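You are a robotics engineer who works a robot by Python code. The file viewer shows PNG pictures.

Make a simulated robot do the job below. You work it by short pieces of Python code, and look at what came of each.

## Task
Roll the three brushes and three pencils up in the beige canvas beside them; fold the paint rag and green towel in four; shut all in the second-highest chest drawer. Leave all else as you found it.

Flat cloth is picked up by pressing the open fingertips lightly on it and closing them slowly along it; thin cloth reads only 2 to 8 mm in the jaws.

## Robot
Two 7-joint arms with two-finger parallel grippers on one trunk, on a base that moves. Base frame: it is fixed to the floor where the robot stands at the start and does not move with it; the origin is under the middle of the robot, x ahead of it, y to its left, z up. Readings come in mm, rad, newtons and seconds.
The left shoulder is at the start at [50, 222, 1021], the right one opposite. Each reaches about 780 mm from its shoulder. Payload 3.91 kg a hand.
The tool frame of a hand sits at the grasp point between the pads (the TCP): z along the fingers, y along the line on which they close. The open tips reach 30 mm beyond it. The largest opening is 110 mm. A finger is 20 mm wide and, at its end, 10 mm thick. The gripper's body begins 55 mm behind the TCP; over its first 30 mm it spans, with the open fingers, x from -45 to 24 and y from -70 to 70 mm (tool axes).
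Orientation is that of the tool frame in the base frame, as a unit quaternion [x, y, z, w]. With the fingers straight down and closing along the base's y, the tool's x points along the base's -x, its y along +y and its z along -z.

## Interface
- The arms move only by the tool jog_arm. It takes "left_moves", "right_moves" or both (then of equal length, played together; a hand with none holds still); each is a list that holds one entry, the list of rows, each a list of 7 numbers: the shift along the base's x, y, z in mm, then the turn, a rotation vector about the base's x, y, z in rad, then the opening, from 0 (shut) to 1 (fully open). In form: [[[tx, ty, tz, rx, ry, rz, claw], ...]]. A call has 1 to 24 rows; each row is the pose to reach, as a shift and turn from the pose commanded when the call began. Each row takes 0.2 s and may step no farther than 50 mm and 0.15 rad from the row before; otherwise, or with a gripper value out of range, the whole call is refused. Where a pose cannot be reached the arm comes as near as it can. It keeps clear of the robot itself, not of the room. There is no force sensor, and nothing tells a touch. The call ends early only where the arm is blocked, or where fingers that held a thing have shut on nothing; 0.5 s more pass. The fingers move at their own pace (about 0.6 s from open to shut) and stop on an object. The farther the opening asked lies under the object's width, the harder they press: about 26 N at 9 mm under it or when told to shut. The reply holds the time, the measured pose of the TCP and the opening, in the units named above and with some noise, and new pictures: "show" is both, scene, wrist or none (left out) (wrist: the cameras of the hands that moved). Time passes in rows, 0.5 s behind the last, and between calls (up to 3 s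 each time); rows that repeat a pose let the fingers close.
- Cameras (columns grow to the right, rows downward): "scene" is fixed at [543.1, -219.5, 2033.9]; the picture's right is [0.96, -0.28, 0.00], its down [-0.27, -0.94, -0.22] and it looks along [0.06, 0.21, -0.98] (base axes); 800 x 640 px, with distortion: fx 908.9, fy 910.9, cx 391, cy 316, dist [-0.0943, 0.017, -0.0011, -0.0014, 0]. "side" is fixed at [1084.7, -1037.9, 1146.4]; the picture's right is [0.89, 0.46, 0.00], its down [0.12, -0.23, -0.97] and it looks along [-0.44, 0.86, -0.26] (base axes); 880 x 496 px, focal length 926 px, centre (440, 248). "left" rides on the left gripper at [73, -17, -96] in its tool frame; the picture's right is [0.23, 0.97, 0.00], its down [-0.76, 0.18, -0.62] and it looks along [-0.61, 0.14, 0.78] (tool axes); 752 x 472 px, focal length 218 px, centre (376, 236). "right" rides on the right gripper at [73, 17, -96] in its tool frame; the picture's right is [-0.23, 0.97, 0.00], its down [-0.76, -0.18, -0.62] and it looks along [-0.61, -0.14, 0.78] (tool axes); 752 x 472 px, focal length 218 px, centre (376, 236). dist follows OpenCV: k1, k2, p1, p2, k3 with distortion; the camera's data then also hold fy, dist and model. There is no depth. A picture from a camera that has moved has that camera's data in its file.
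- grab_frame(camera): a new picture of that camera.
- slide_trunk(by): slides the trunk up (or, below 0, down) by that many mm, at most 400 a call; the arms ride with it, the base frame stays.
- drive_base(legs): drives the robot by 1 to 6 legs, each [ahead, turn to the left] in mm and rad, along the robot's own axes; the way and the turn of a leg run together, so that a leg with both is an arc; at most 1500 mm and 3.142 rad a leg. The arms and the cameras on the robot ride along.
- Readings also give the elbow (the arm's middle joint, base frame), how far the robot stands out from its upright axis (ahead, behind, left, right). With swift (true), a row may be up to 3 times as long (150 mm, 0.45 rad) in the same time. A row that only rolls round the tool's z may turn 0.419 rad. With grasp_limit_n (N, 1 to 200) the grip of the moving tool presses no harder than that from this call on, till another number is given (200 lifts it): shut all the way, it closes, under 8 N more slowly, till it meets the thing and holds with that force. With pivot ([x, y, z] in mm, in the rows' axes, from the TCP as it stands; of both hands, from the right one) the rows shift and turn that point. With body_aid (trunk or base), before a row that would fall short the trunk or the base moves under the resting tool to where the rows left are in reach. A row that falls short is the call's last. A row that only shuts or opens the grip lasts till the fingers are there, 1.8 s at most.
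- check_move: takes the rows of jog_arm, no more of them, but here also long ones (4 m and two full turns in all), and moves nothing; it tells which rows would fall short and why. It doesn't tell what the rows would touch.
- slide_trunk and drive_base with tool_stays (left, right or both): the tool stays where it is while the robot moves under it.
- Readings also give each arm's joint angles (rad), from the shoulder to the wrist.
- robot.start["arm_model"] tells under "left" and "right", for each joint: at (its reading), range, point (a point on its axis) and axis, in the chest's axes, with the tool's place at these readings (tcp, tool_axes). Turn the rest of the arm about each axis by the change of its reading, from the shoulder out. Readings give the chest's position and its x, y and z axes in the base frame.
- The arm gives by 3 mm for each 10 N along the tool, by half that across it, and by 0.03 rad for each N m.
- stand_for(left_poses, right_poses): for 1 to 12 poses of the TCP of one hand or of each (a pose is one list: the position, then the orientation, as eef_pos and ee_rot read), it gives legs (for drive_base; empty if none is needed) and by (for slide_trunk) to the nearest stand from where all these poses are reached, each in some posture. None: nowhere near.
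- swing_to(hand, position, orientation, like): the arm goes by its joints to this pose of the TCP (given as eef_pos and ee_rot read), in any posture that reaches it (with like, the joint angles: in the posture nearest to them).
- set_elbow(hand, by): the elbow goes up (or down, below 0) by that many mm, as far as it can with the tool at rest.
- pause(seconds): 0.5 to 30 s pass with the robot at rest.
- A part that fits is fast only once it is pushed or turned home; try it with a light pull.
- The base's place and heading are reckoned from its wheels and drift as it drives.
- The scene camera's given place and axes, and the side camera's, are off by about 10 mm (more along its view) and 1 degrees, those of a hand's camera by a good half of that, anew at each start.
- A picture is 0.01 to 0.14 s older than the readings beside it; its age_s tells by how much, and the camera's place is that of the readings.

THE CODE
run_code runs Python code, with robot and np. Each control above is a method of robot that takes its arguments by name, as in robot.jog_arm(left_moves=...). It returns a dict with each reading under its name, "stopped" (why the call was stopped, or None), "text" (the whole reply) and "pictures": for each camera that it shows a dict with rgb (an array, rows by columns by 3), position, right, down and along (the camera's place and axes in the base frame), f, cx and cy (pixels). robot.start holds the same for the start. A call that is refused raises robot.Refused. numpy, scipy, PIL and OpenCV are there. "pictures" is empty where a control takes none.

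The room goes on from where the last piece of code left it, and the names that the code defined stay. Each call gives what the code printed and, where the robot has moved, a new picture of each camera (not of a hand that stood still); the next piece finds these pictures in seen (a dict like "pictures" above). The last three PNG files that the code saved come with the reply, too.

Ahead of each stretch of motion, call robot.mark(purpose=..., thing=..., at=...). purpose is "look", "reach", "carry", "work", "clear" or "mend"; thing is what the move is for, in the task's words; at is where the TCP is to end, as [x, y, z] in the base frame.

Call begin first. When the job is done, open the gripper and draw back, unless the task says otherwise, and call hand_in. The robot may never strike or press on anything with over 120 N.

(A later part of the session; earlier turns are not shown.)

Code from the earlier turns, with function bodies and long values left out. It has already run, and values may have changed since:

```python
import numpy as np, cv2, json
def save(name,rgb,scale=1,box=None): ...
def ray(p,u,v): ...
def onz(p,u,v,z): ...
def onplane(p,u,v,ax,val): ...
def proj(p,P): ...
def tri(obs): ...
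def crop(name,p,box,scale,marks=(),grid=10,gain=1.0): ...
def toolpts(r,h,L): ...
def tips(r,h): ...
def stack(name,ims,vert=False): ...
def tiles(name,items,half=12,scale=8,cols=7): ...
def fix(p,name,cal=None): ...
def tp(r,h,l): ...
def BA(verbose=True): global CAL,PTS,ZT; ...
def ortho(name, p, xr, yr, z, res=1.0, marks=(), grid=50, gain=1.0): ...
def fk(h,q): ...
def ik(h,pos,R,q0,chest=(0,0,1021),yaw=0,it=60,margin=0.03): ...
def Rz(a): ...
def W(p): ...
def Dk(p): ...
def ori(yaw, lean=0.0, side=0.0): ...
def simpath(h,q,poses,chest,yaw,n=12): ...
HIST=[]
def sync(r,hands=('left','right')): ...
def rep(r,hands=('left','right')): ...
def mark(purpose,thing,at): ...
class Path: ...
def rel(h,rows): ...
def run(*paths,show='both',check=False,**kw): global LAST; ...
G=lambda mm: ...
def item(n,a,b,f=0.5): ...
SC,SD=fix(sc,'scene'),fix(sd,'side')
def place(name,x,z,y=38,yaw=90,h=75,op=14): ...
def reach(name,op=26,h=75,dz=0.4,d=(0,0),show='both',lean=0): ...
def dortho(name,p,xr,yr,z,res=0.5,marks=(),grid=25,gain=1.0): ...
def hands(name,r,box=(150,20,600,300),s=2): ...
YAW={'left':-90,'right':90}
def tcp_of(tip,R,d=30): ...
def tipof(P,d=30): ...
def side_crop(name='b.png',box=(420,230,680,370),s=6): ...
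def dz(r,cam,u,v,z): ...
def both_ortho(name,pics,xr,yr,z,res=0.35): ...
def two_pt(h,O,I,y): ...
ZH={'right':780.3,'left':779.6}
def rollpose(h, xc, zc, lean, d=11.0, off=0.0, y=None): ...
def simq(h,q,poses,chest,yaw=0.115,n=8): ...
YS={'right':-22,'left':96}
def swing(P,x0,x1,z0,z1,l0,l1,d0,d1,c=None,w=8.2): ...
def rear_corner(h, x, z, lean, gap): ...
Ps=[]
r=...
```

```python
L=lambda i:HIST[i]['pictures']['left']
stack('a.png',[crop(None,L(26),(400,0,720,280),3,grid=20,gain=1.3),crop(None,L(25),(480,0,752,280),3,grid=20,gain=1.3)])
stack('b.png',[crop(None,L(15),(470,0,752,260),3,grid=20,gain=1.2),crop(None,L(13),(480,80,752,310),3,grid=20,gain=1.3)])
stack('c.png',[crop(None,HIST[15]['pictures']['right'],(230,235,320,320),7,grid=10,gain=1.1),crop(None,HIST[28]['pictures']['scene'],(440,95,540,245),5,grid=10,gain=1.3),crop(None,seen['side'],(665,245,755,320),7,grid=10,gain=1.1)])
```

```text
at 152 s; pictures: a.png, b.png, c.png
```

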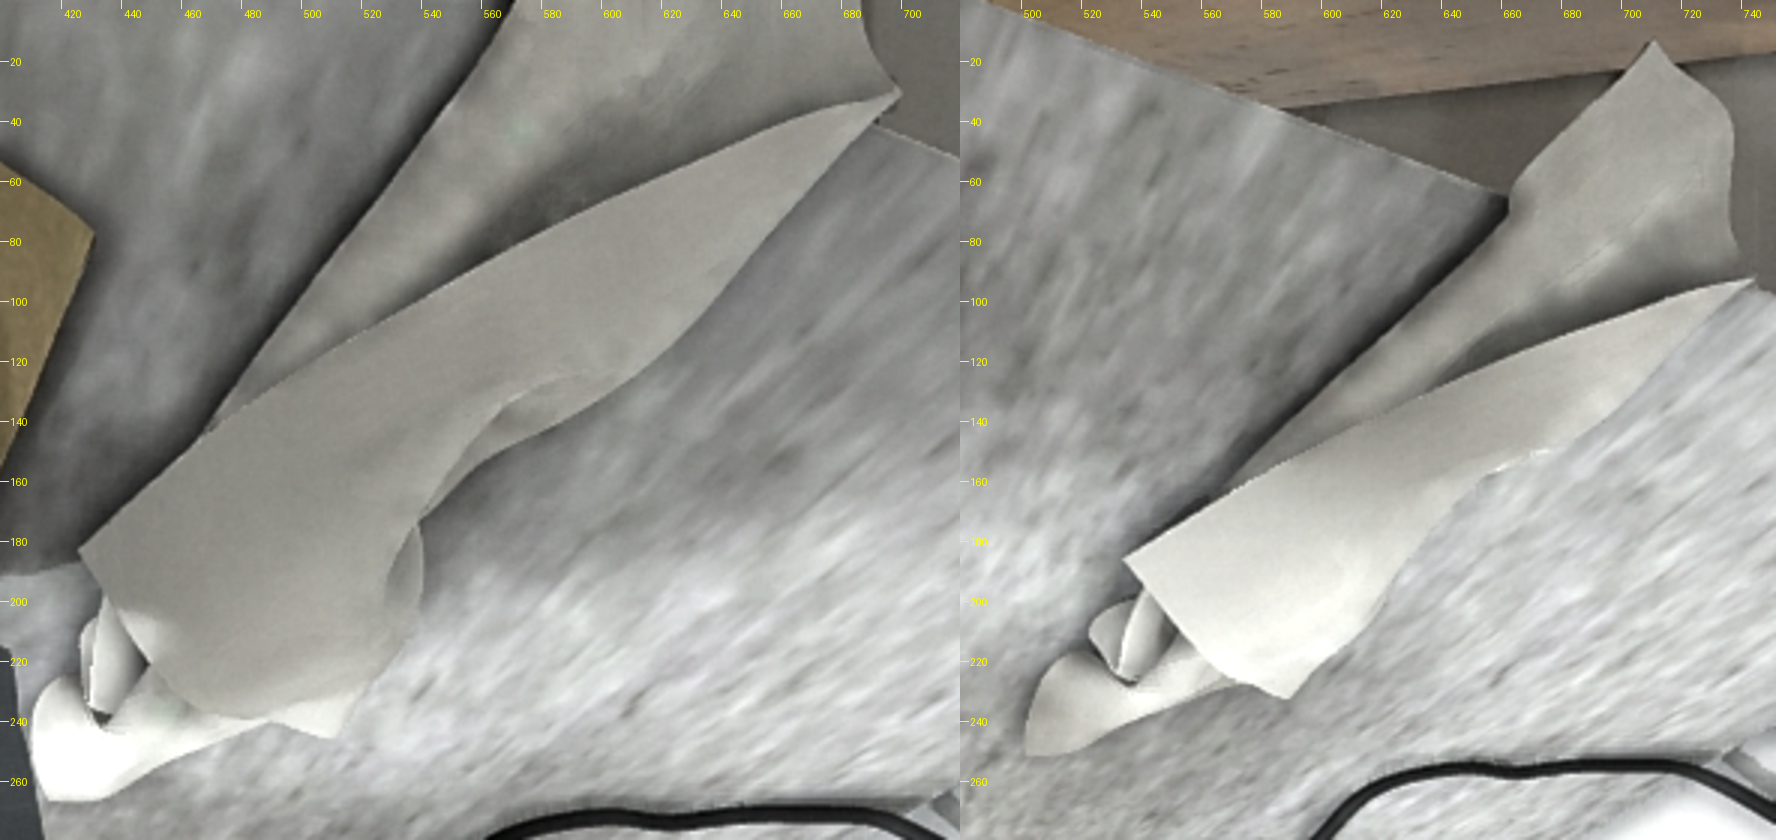

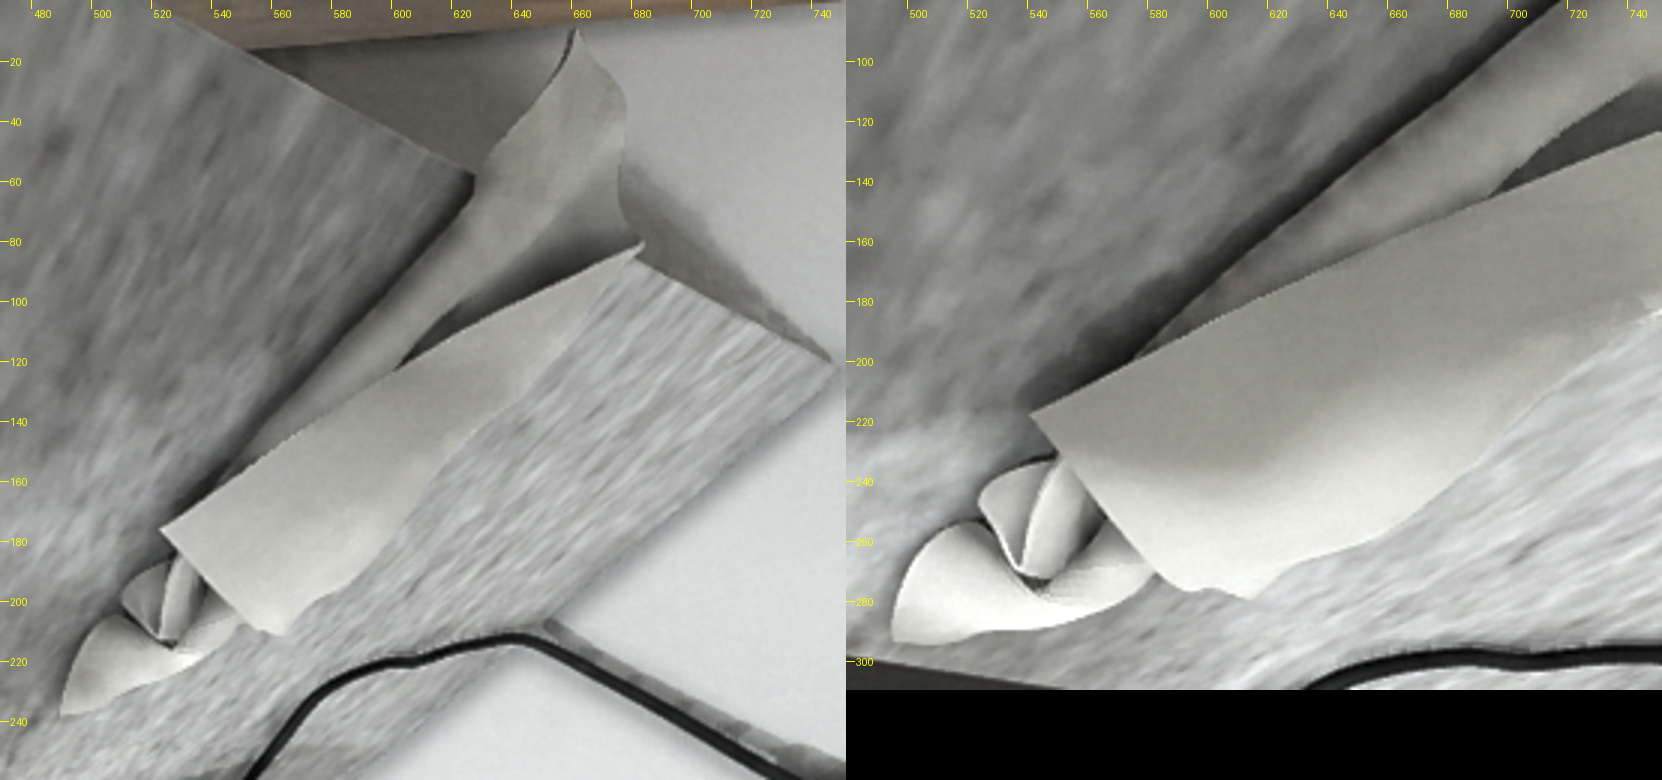

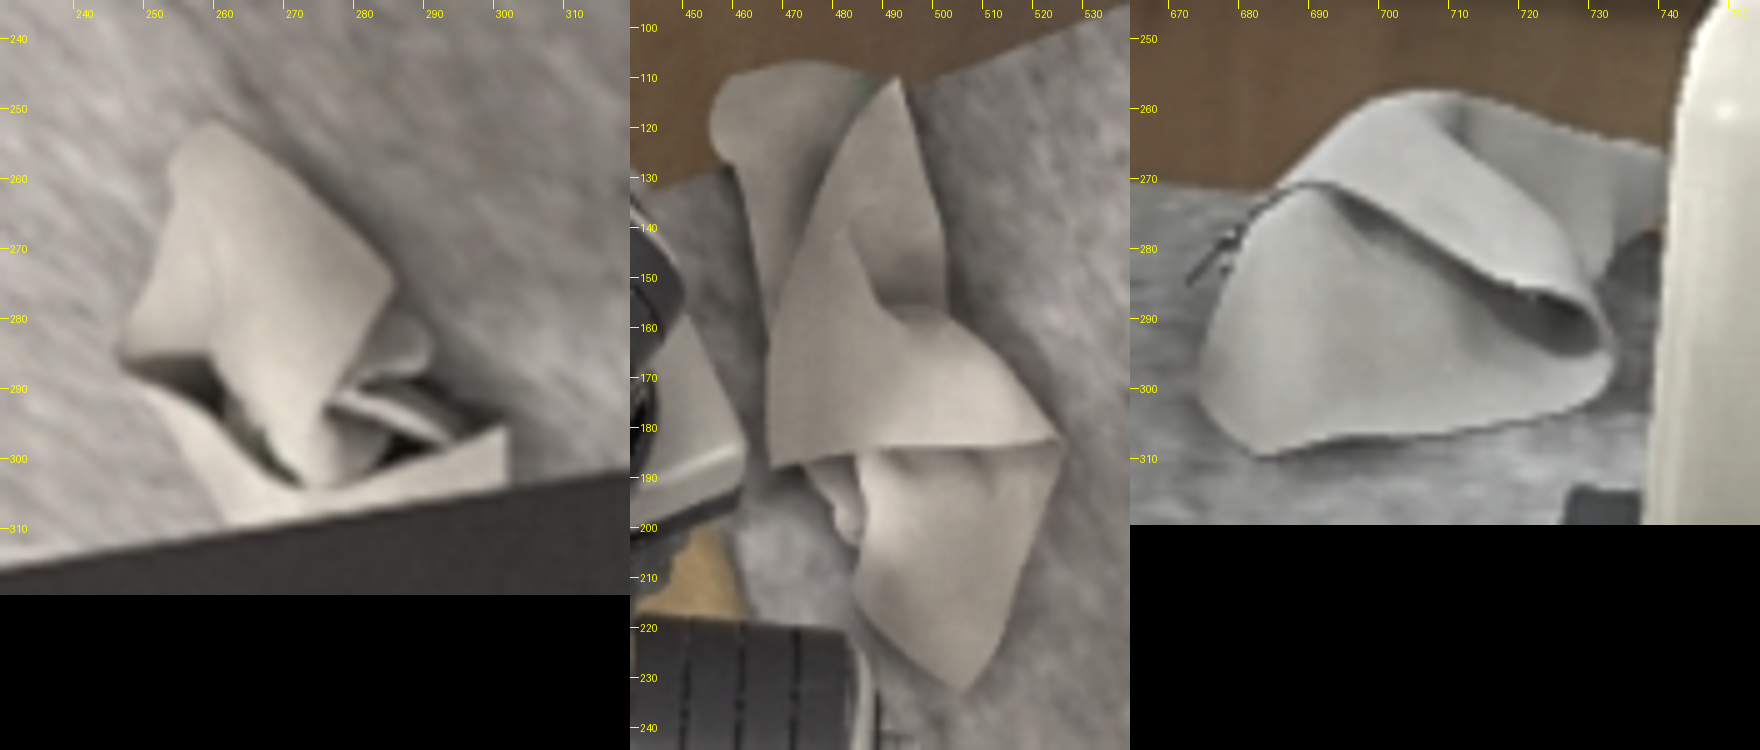

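```python
FL=lambda i:fix(HIST[i]['pictures']['left'],'left');FR=lambda i:fix(HIST[i]['pictures']['right'],'right')
def T3(obs): X,e=tri(obs);return Dk(X),e
print('A',*T3([(SC,467.4,188.2),(FL(26),425.8,183),(FL(25),534,186),(FL(15),522.7,175.8),(FL(13),540.7,217),(FR(15),301.6,295),(SD,672.5,285)]))
print('far left bend',*T3([(SC,493,110),(FL(26),699.5,30),(FL(25),744,92.5),(FL(15),684.5,81)]))
print('far right bend',*T3([(SC,526,182.5),(FL(26),511,245.5),(FL(25),589,232),(FR(15),246.5,286),(SD,733,295)]))
print('right tip',*T3([(SC,506,233),(FL(25),501.5,250.5),(FL(15),489.5,237),(FR(15),259.5,251.5),(SD,684,310)]))
print('left tip',*T3([(SC,458,111),(FL(25),710.5,13),(FL(15),661.5,9)]))
# points along the two edges from A: match by epipolar lines
def edge3d(cam1,poly1,cam2,poly2):
    out=[];poly2=np.array(poly2,float);D2=np.vstack([np.linspace(a,b,40) for a,b in zip(poly2[:-1],poly2[1:])])
    for u,v in poly1:
        best=min(((sum(tri([(cam1,u,v),(cam2,*q)])[1]),tuple(q)) for q in D2))
        out.append((Dk(tri([(cam1,u,v),(cam2,*best[1])])[0]),best[0]))
    return out
for o in edge3d(SC,[(467,178),(467,168),(468,158),(472,146)],FL(13),[(540.7,217),(575,200),(620,179),(694,145),(750,123)]): print('edge1',*o)
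for o in edge3d(SC,[(475,186.5),(484,185),(494,184),(505,183.7)],FL(13),[(540.7,217),(552,233),(567,252),(581,268),(593,276),(600,275),(614,279)]): print('edge2',*o)
```

```text
A [811.  124.1 757.2] [1.0, 1.0, 0.7, 1.0, 0.4, 0.5, 0.7]
far left bend [896.9 220.3 764.7] [2.0, 0.2, 1.4, 0.7]
far right bend [893.1  95.3 764.5] [0.9, 2.0, 1.0, 3.3, 3.7]
right tip [836.2  39.8 750.3] [0.5, 0.8, 1.6, 1.5, 1.4]
left tip [853.8 251.5 740. ] [0.5, 0.6, 0.6]
edge1 [815.5 138.4 761.2] 0.2
edge1 [821.4 152.  764.7] 0.2
edge1 [828.7 165.  767.1] 0.2
edge1 [842.5 180.5 766.5] 0.2
edge2 [818.2 117.9 772.9] 0.0
edge2 [828.9 111.6 783.2] 0.0
edge2 [842.8 106.8 784.7] 0.0
edge2 [859.9 103.  777.4] 0.0
at 152 s; pictures: none, as the robot has not moved
```

```python
h='left';gap=27;y=131
mark('reach','paint rag',W([798,y,780]))
P=Path(h)
P.to([828-gap/2,y,ZH[h]+42],ori(-90),G(gap),via=[[760,120,880]],v=38)
P.to([822-gap/2,y,ZH[h]+20],n=2).to([811-gap/2,y,ZH[h]+3],n=3).to([807-gap/2,y,ZH[h]+0.2],n=1).hold(1)
r=run(P,grasp_limit_n=200)
crop('a.png',r['pictures']['left'],(250,60,600,320),4,grid=20,gain=1.3);g=side_crop(box=(600,210,780,340),s=7)
```

```text
left desk [793.9 131.  781.9] err [0.4 0.1 2.1] rot err 0.007 gap 26.6 q [1.5, 0.33, -1.64, 0.96, 1.57, -1.44, -0.94]
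t 155.7 stopped None chest [212.7, 12.2, 1029.4]
at 156 s; pictures: scene, left, side, a.png, b.png
```

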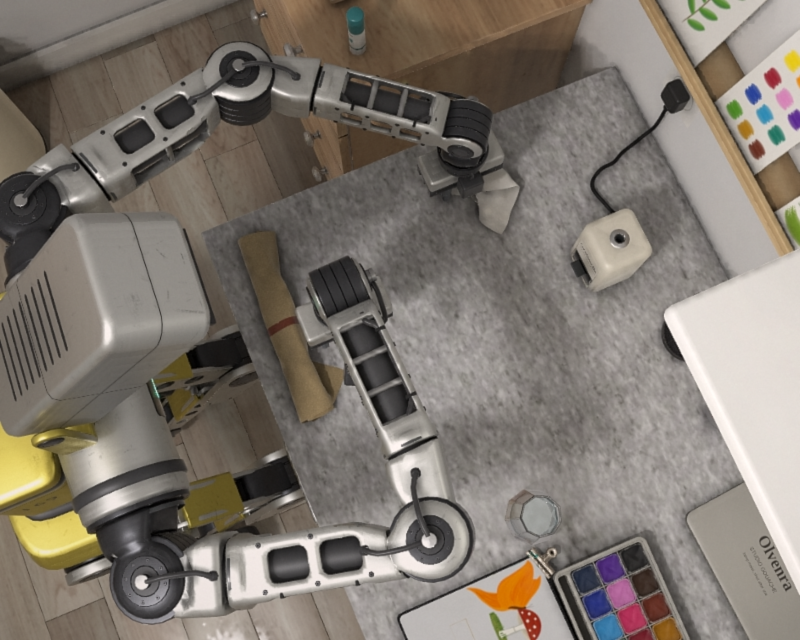

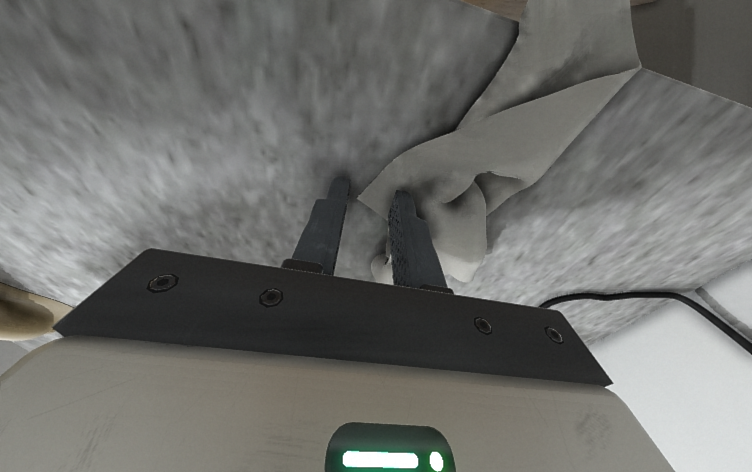

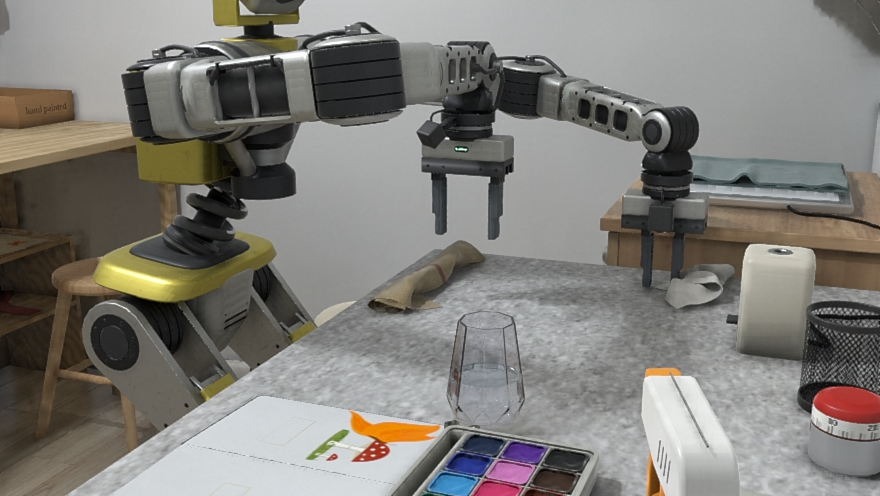

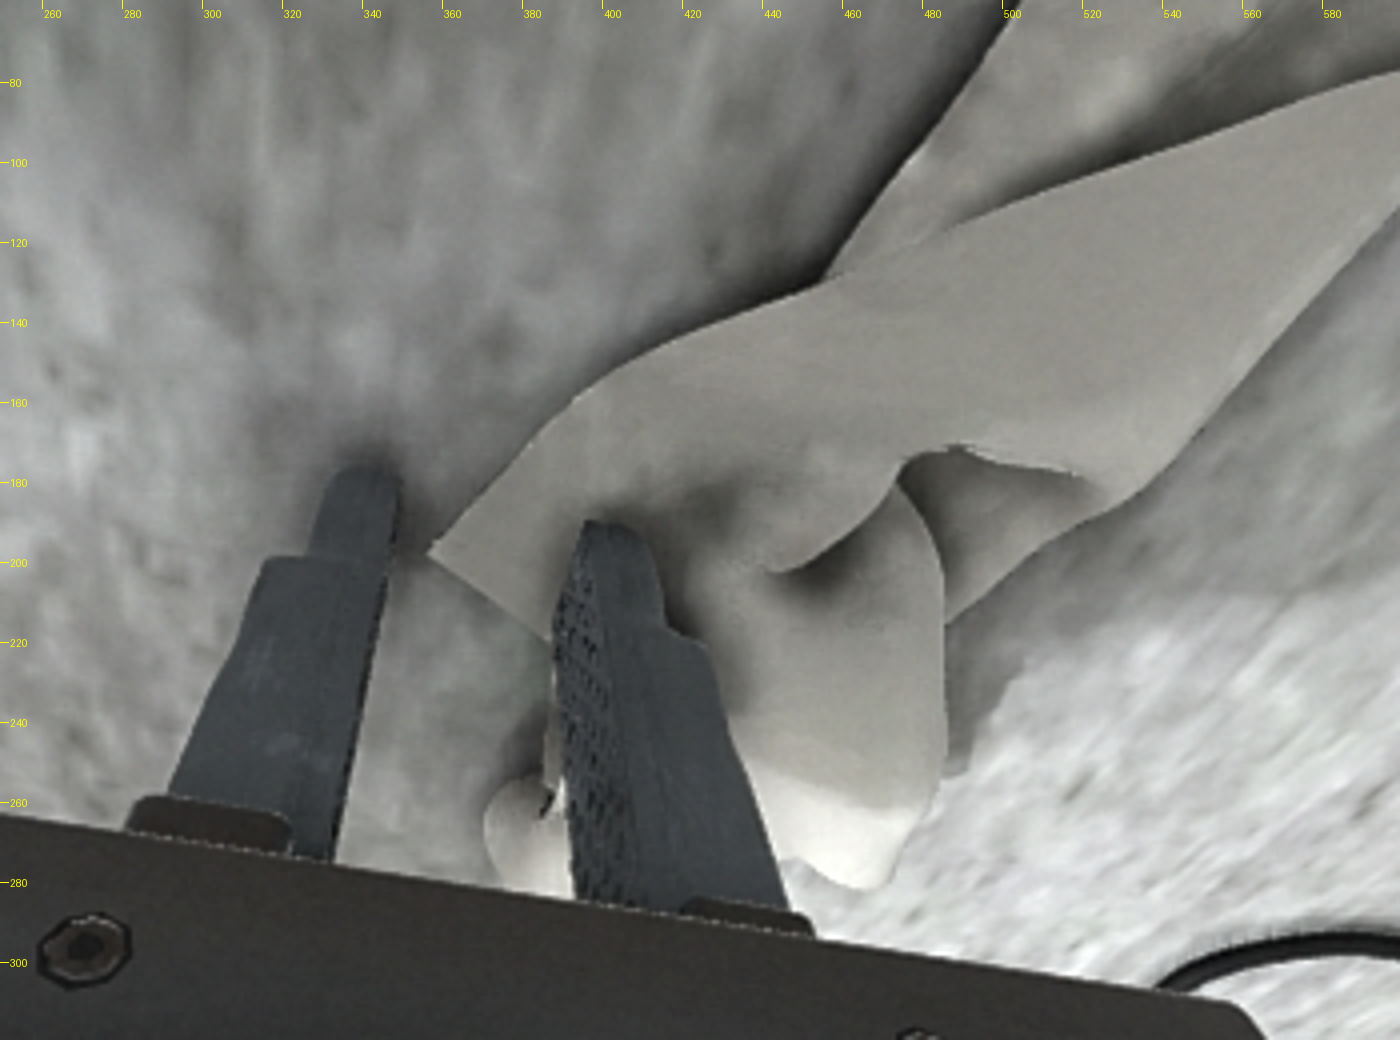

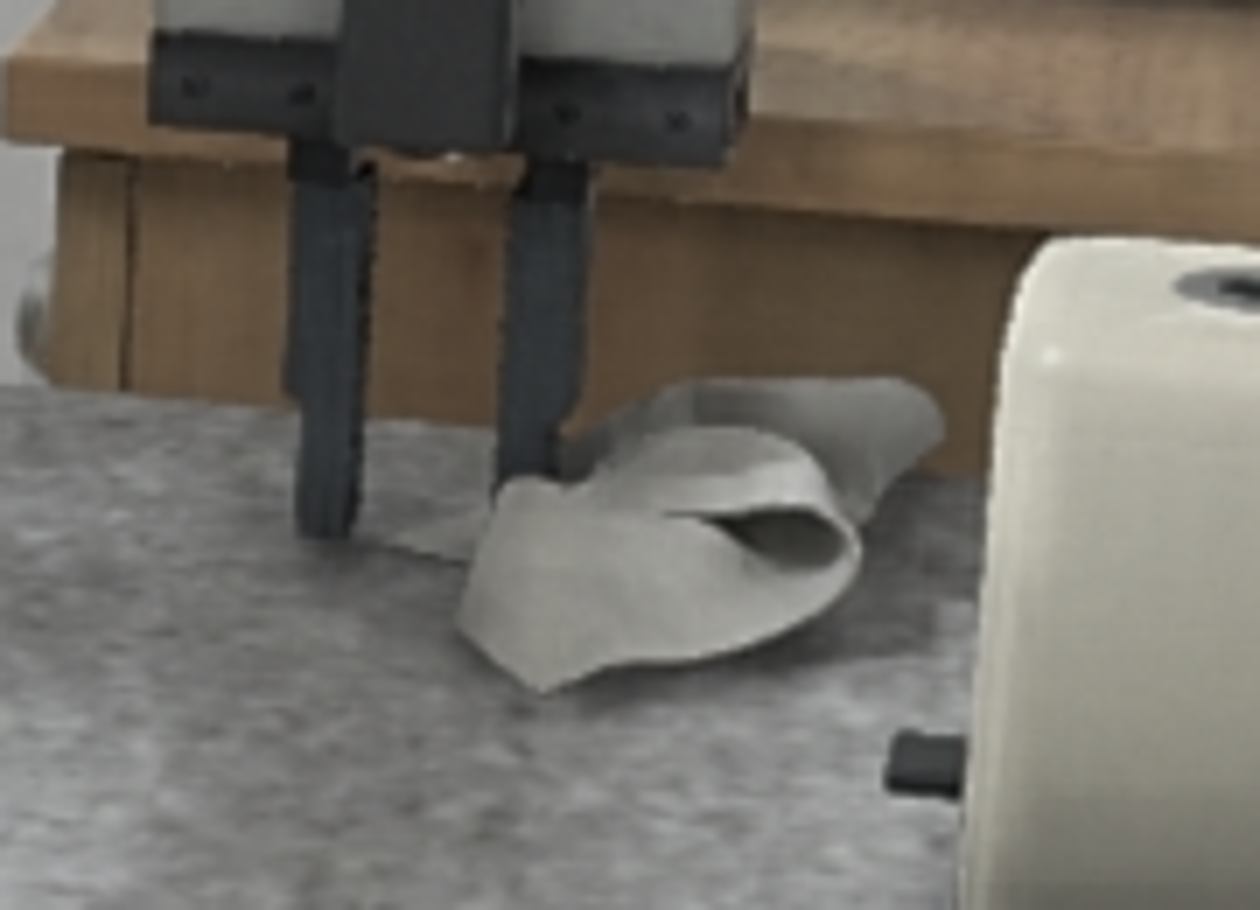

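```python
def far_inner(h,x,y,z,lean,gap,yaw=None):
    a=np.radians(lean);n=np.array([np.cos(a),0,np.sin(a)]);R=ori(YAW[h] if yaw is None else yaw,lean)
    return tcp_of(np.array([x,y,ZH[h]-30+z])-n*(gap/2),R),R
P=Path('left')
P.to(*far_inner('left',807,131,0.9,4,27),n=1).to(*far_inner('left',805,131,0.5,5,6),G(6),n=5).hold(1,0).hold(1)
r=run(P)
crop('a.png',r['pictures']['left'],(250,60,600,320),4,grid=20,gain=1.3)
```

```text
left desk [799.6 131.1 781.3] err [0.2 0.1 1.6] rot err 0.005 gap 5.8 q [1.5, 0.36, -1.65, 1.03, 1.51, -1.38, -0.89]
t 162.5 stopped None chest [212.6, 12.2, 1029.3]
at 163 s; pictures: scene, left, side, a.png
```

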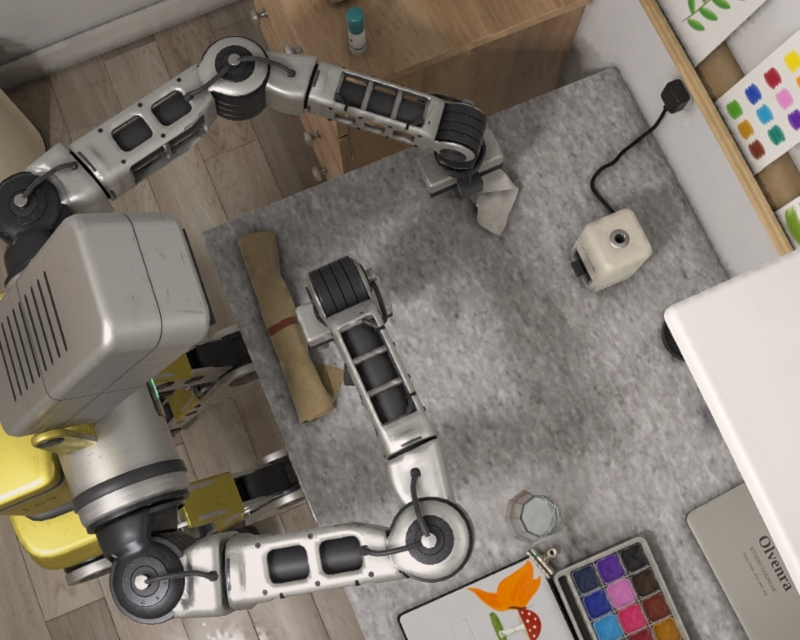

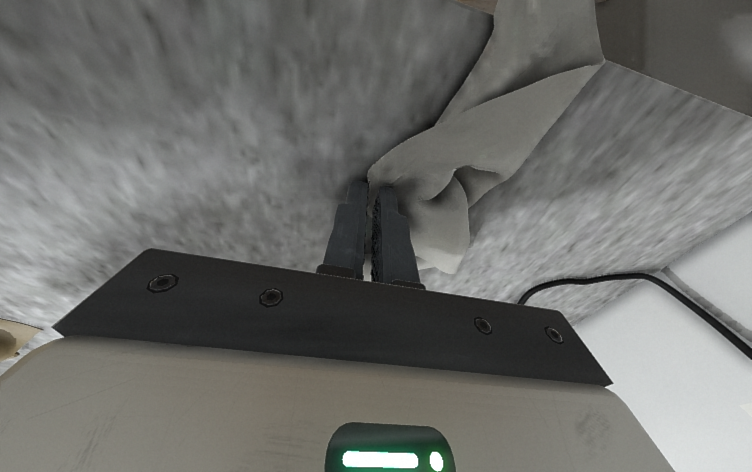

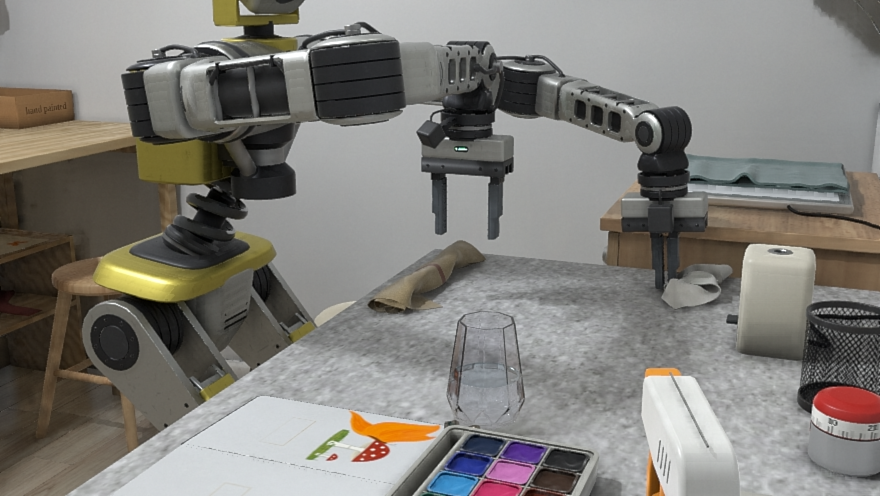

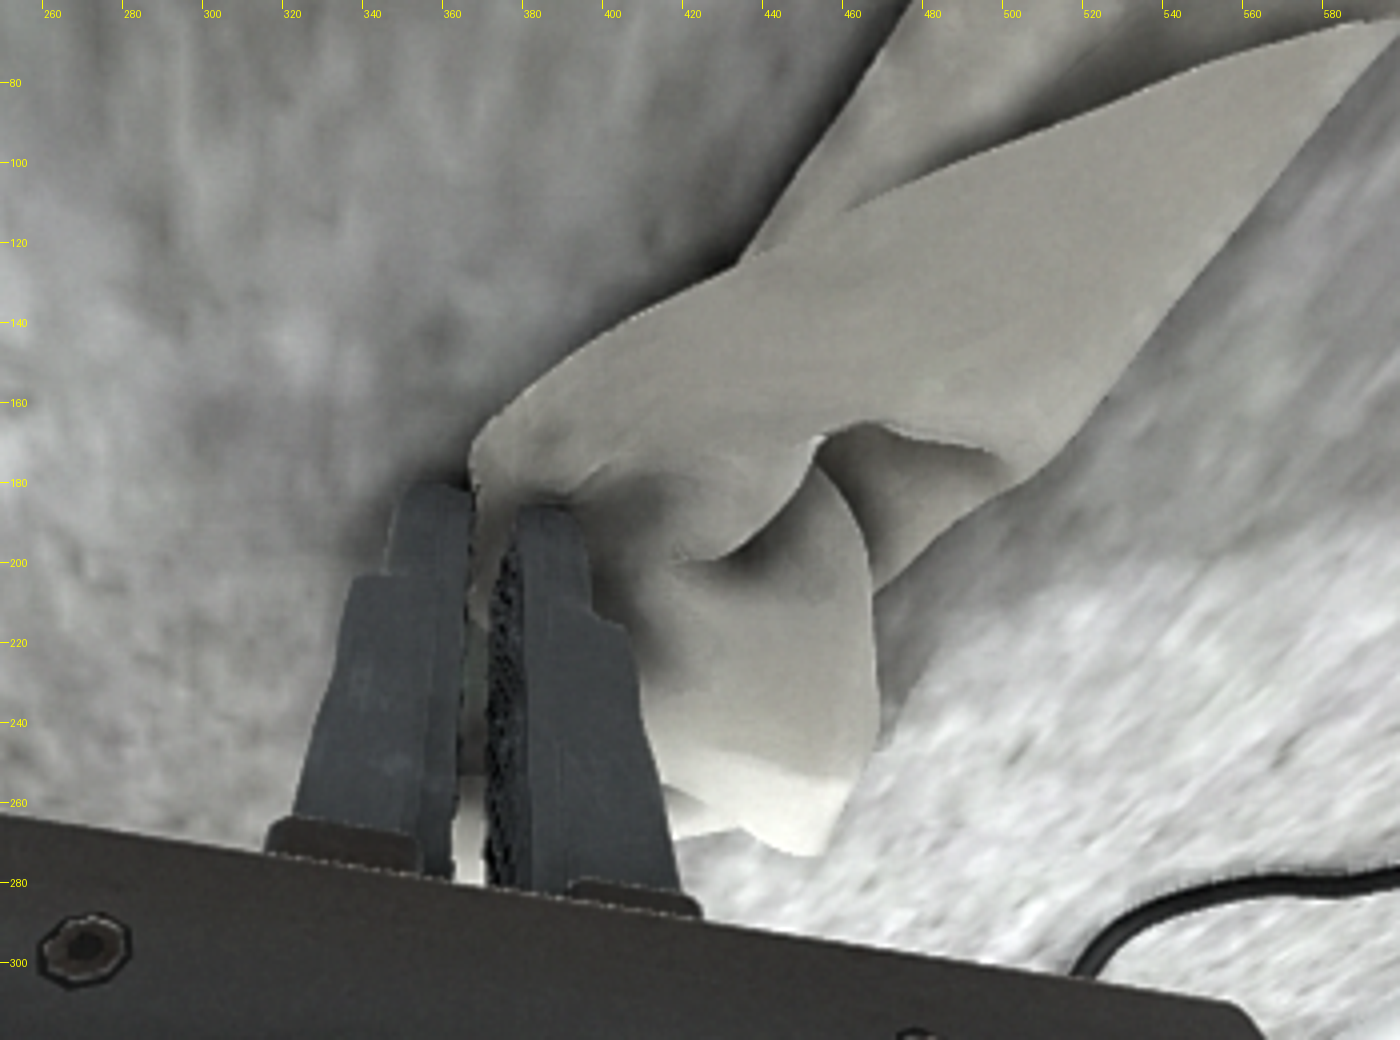

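```python
mark('carry','paint rag',W([770,125,860]))
P=Path('left').by([0,0,5],n=2).by([-2,0,12],n=2).by([-25,-5,60],n=4)
r=run(P)
crop('a.png',r['pictures']['left'],(250,40,600,320),4,grid=20,gain=1.3);g=side_crop(box=(580,170,780,340),s=6)
```

```text
left desk [772.9 126.2 856.9] err [0.5 0.2 0.2] rot err 0.004 gap 1.8 q [1.61, 0.44, -1.58, 1.24, 1.54, -1.53, -0.78]
t 164.7 stopped None chest [212.9, 12.3, 1029.3]
at 165 s; pictures: scene, left, side, a.png, b.png
```

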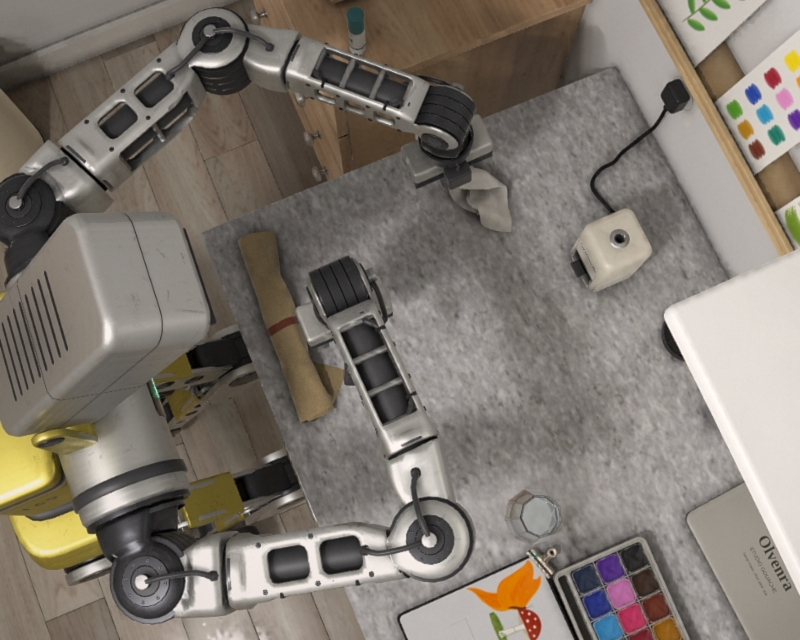

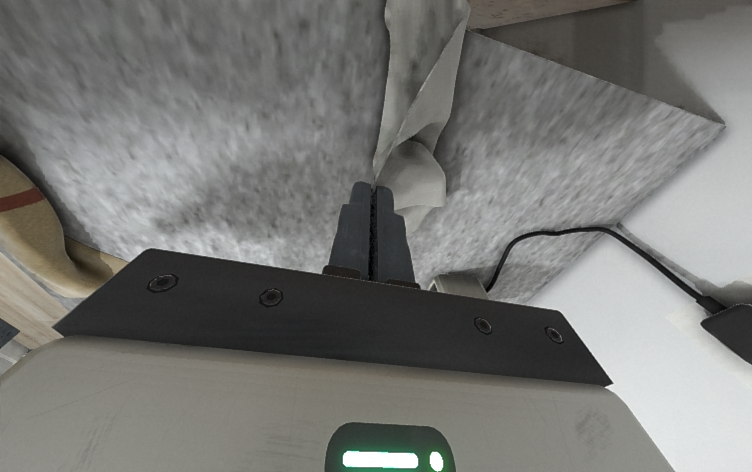

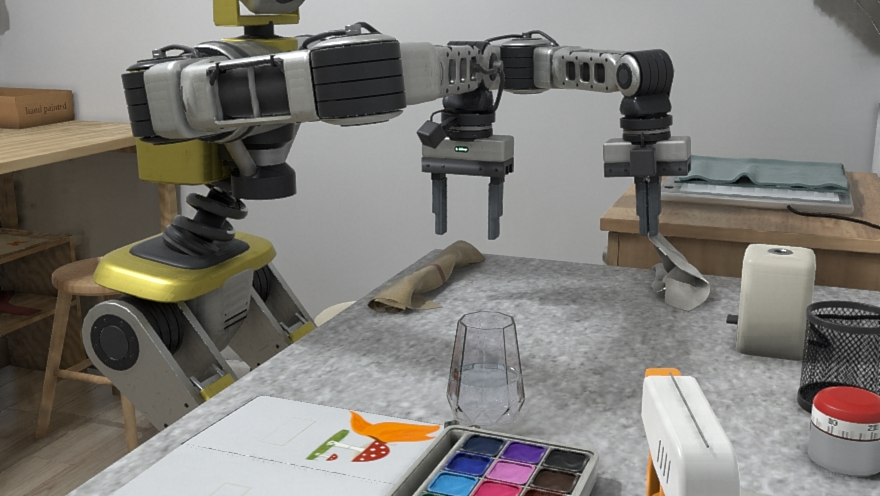

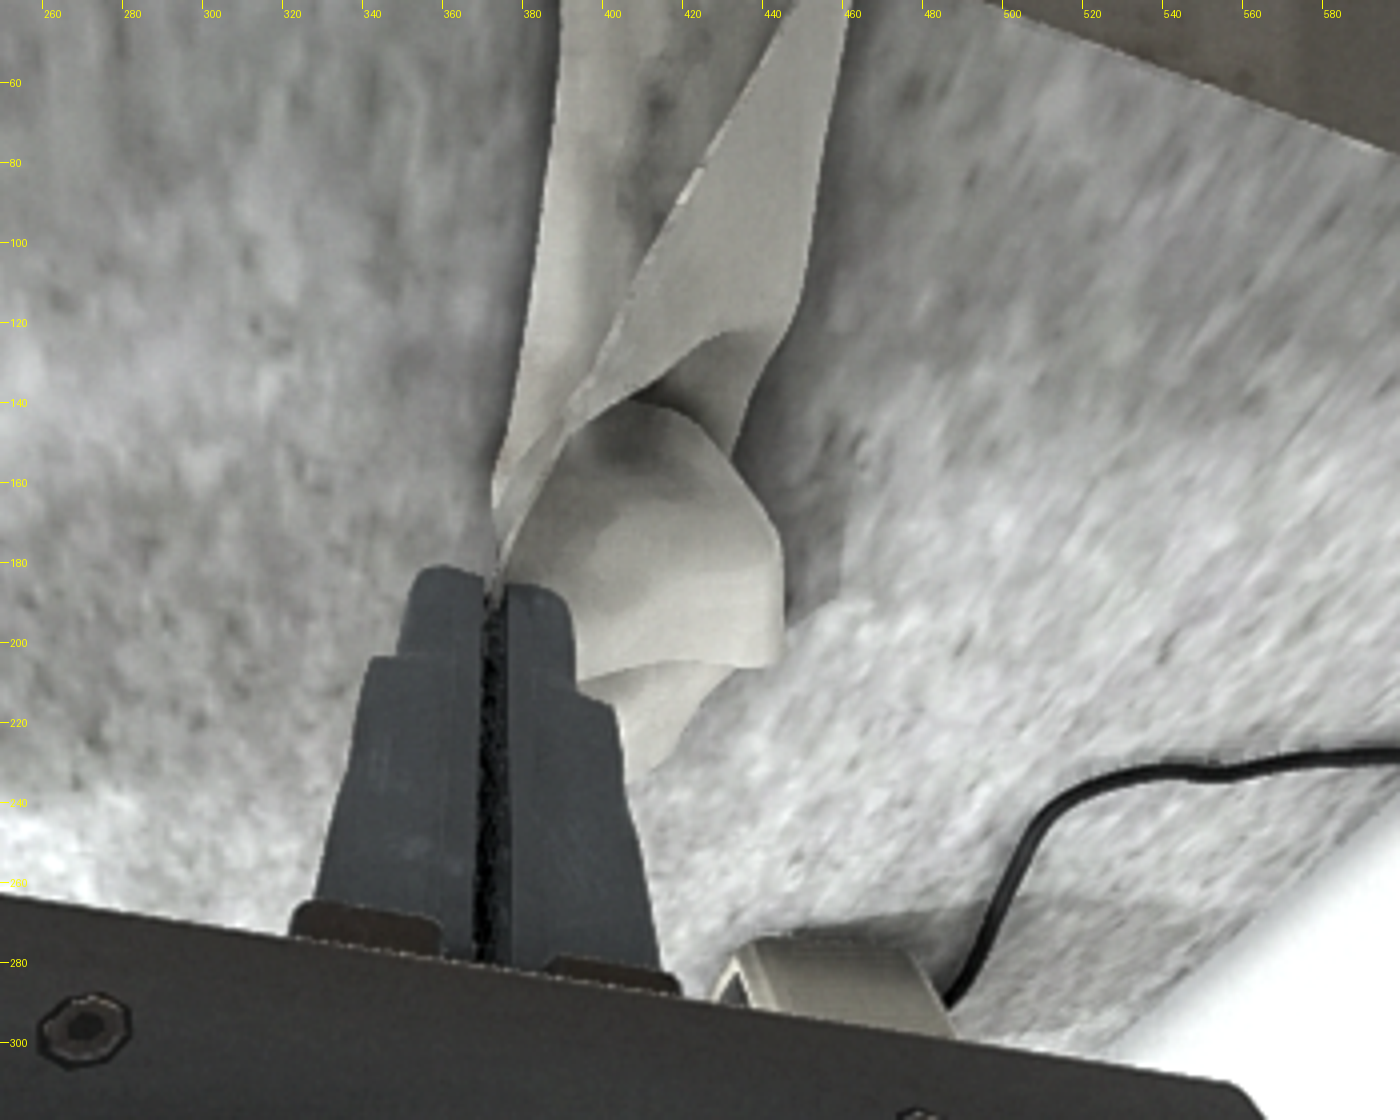

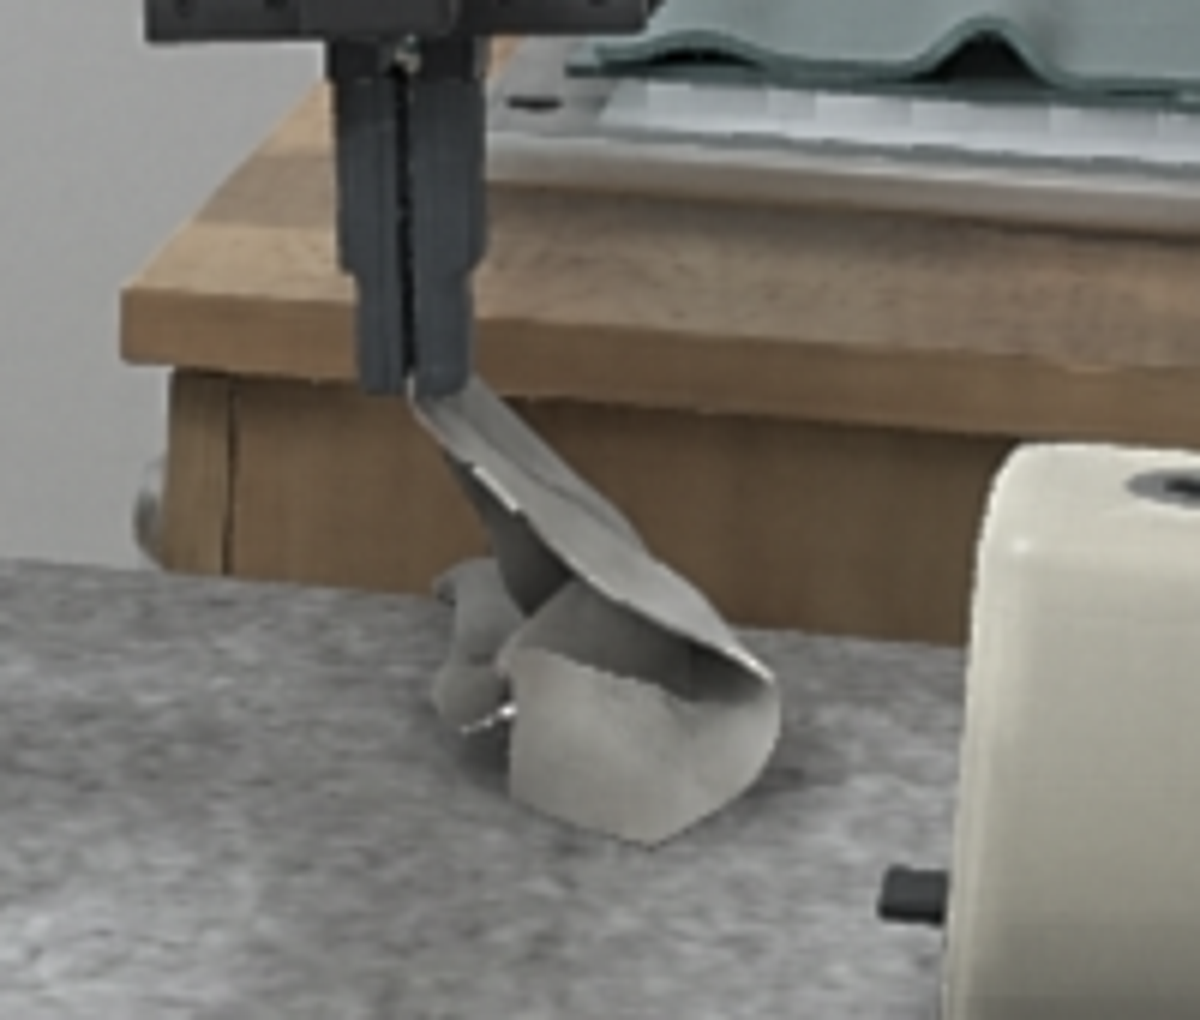

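```python
mark('carry','paint rag',W([690,90,1115]))
Pl=Path('left').to([690,90,1112],ori(-90,40),via=[[770,110,1020]],v=28)
Pr=Path('right').to([630,-170,920],ori(90,0,55),G(50),n=len(Pl.rows))
run(Pl,Pr,check=True)
r=run(Pl,Pr);robot.pause(seconds=1.0)
def snap(cams=('left','right','side','scene')):
    return {c:robot.grab_frame(camera=c)['pictures'][c] for c in cams}
pic=snap();crop('a.png',pic['side'],(480,0,740,330),4,grid=20,gain=1.1);crop('b.png',pic['right'],(150,0,600,300),3,grid=20)
```

```text
check 10 rows: every row is in reach
left desk [ 690.6   90.3 1112. ] err [0.6 0.4 0. ] rot err 0.004 gap 1.8 q [2.1, 0.57, -1.43, 1.78, 1.44, -1.65, -0.37]
right desk [ 630.3 -169.7  920.5] err [0.3 0.4 0.5] rot err 0.002 gap 49.0 q [1.29, 1.13, -1.23, 1.87, 2.26, -1.09, -1.01]
t 167.6 stopped None chest [213.0, 12.3, 1028.8]
at 169 s; pictures: scene, right, left, side, a.png, b.png
```

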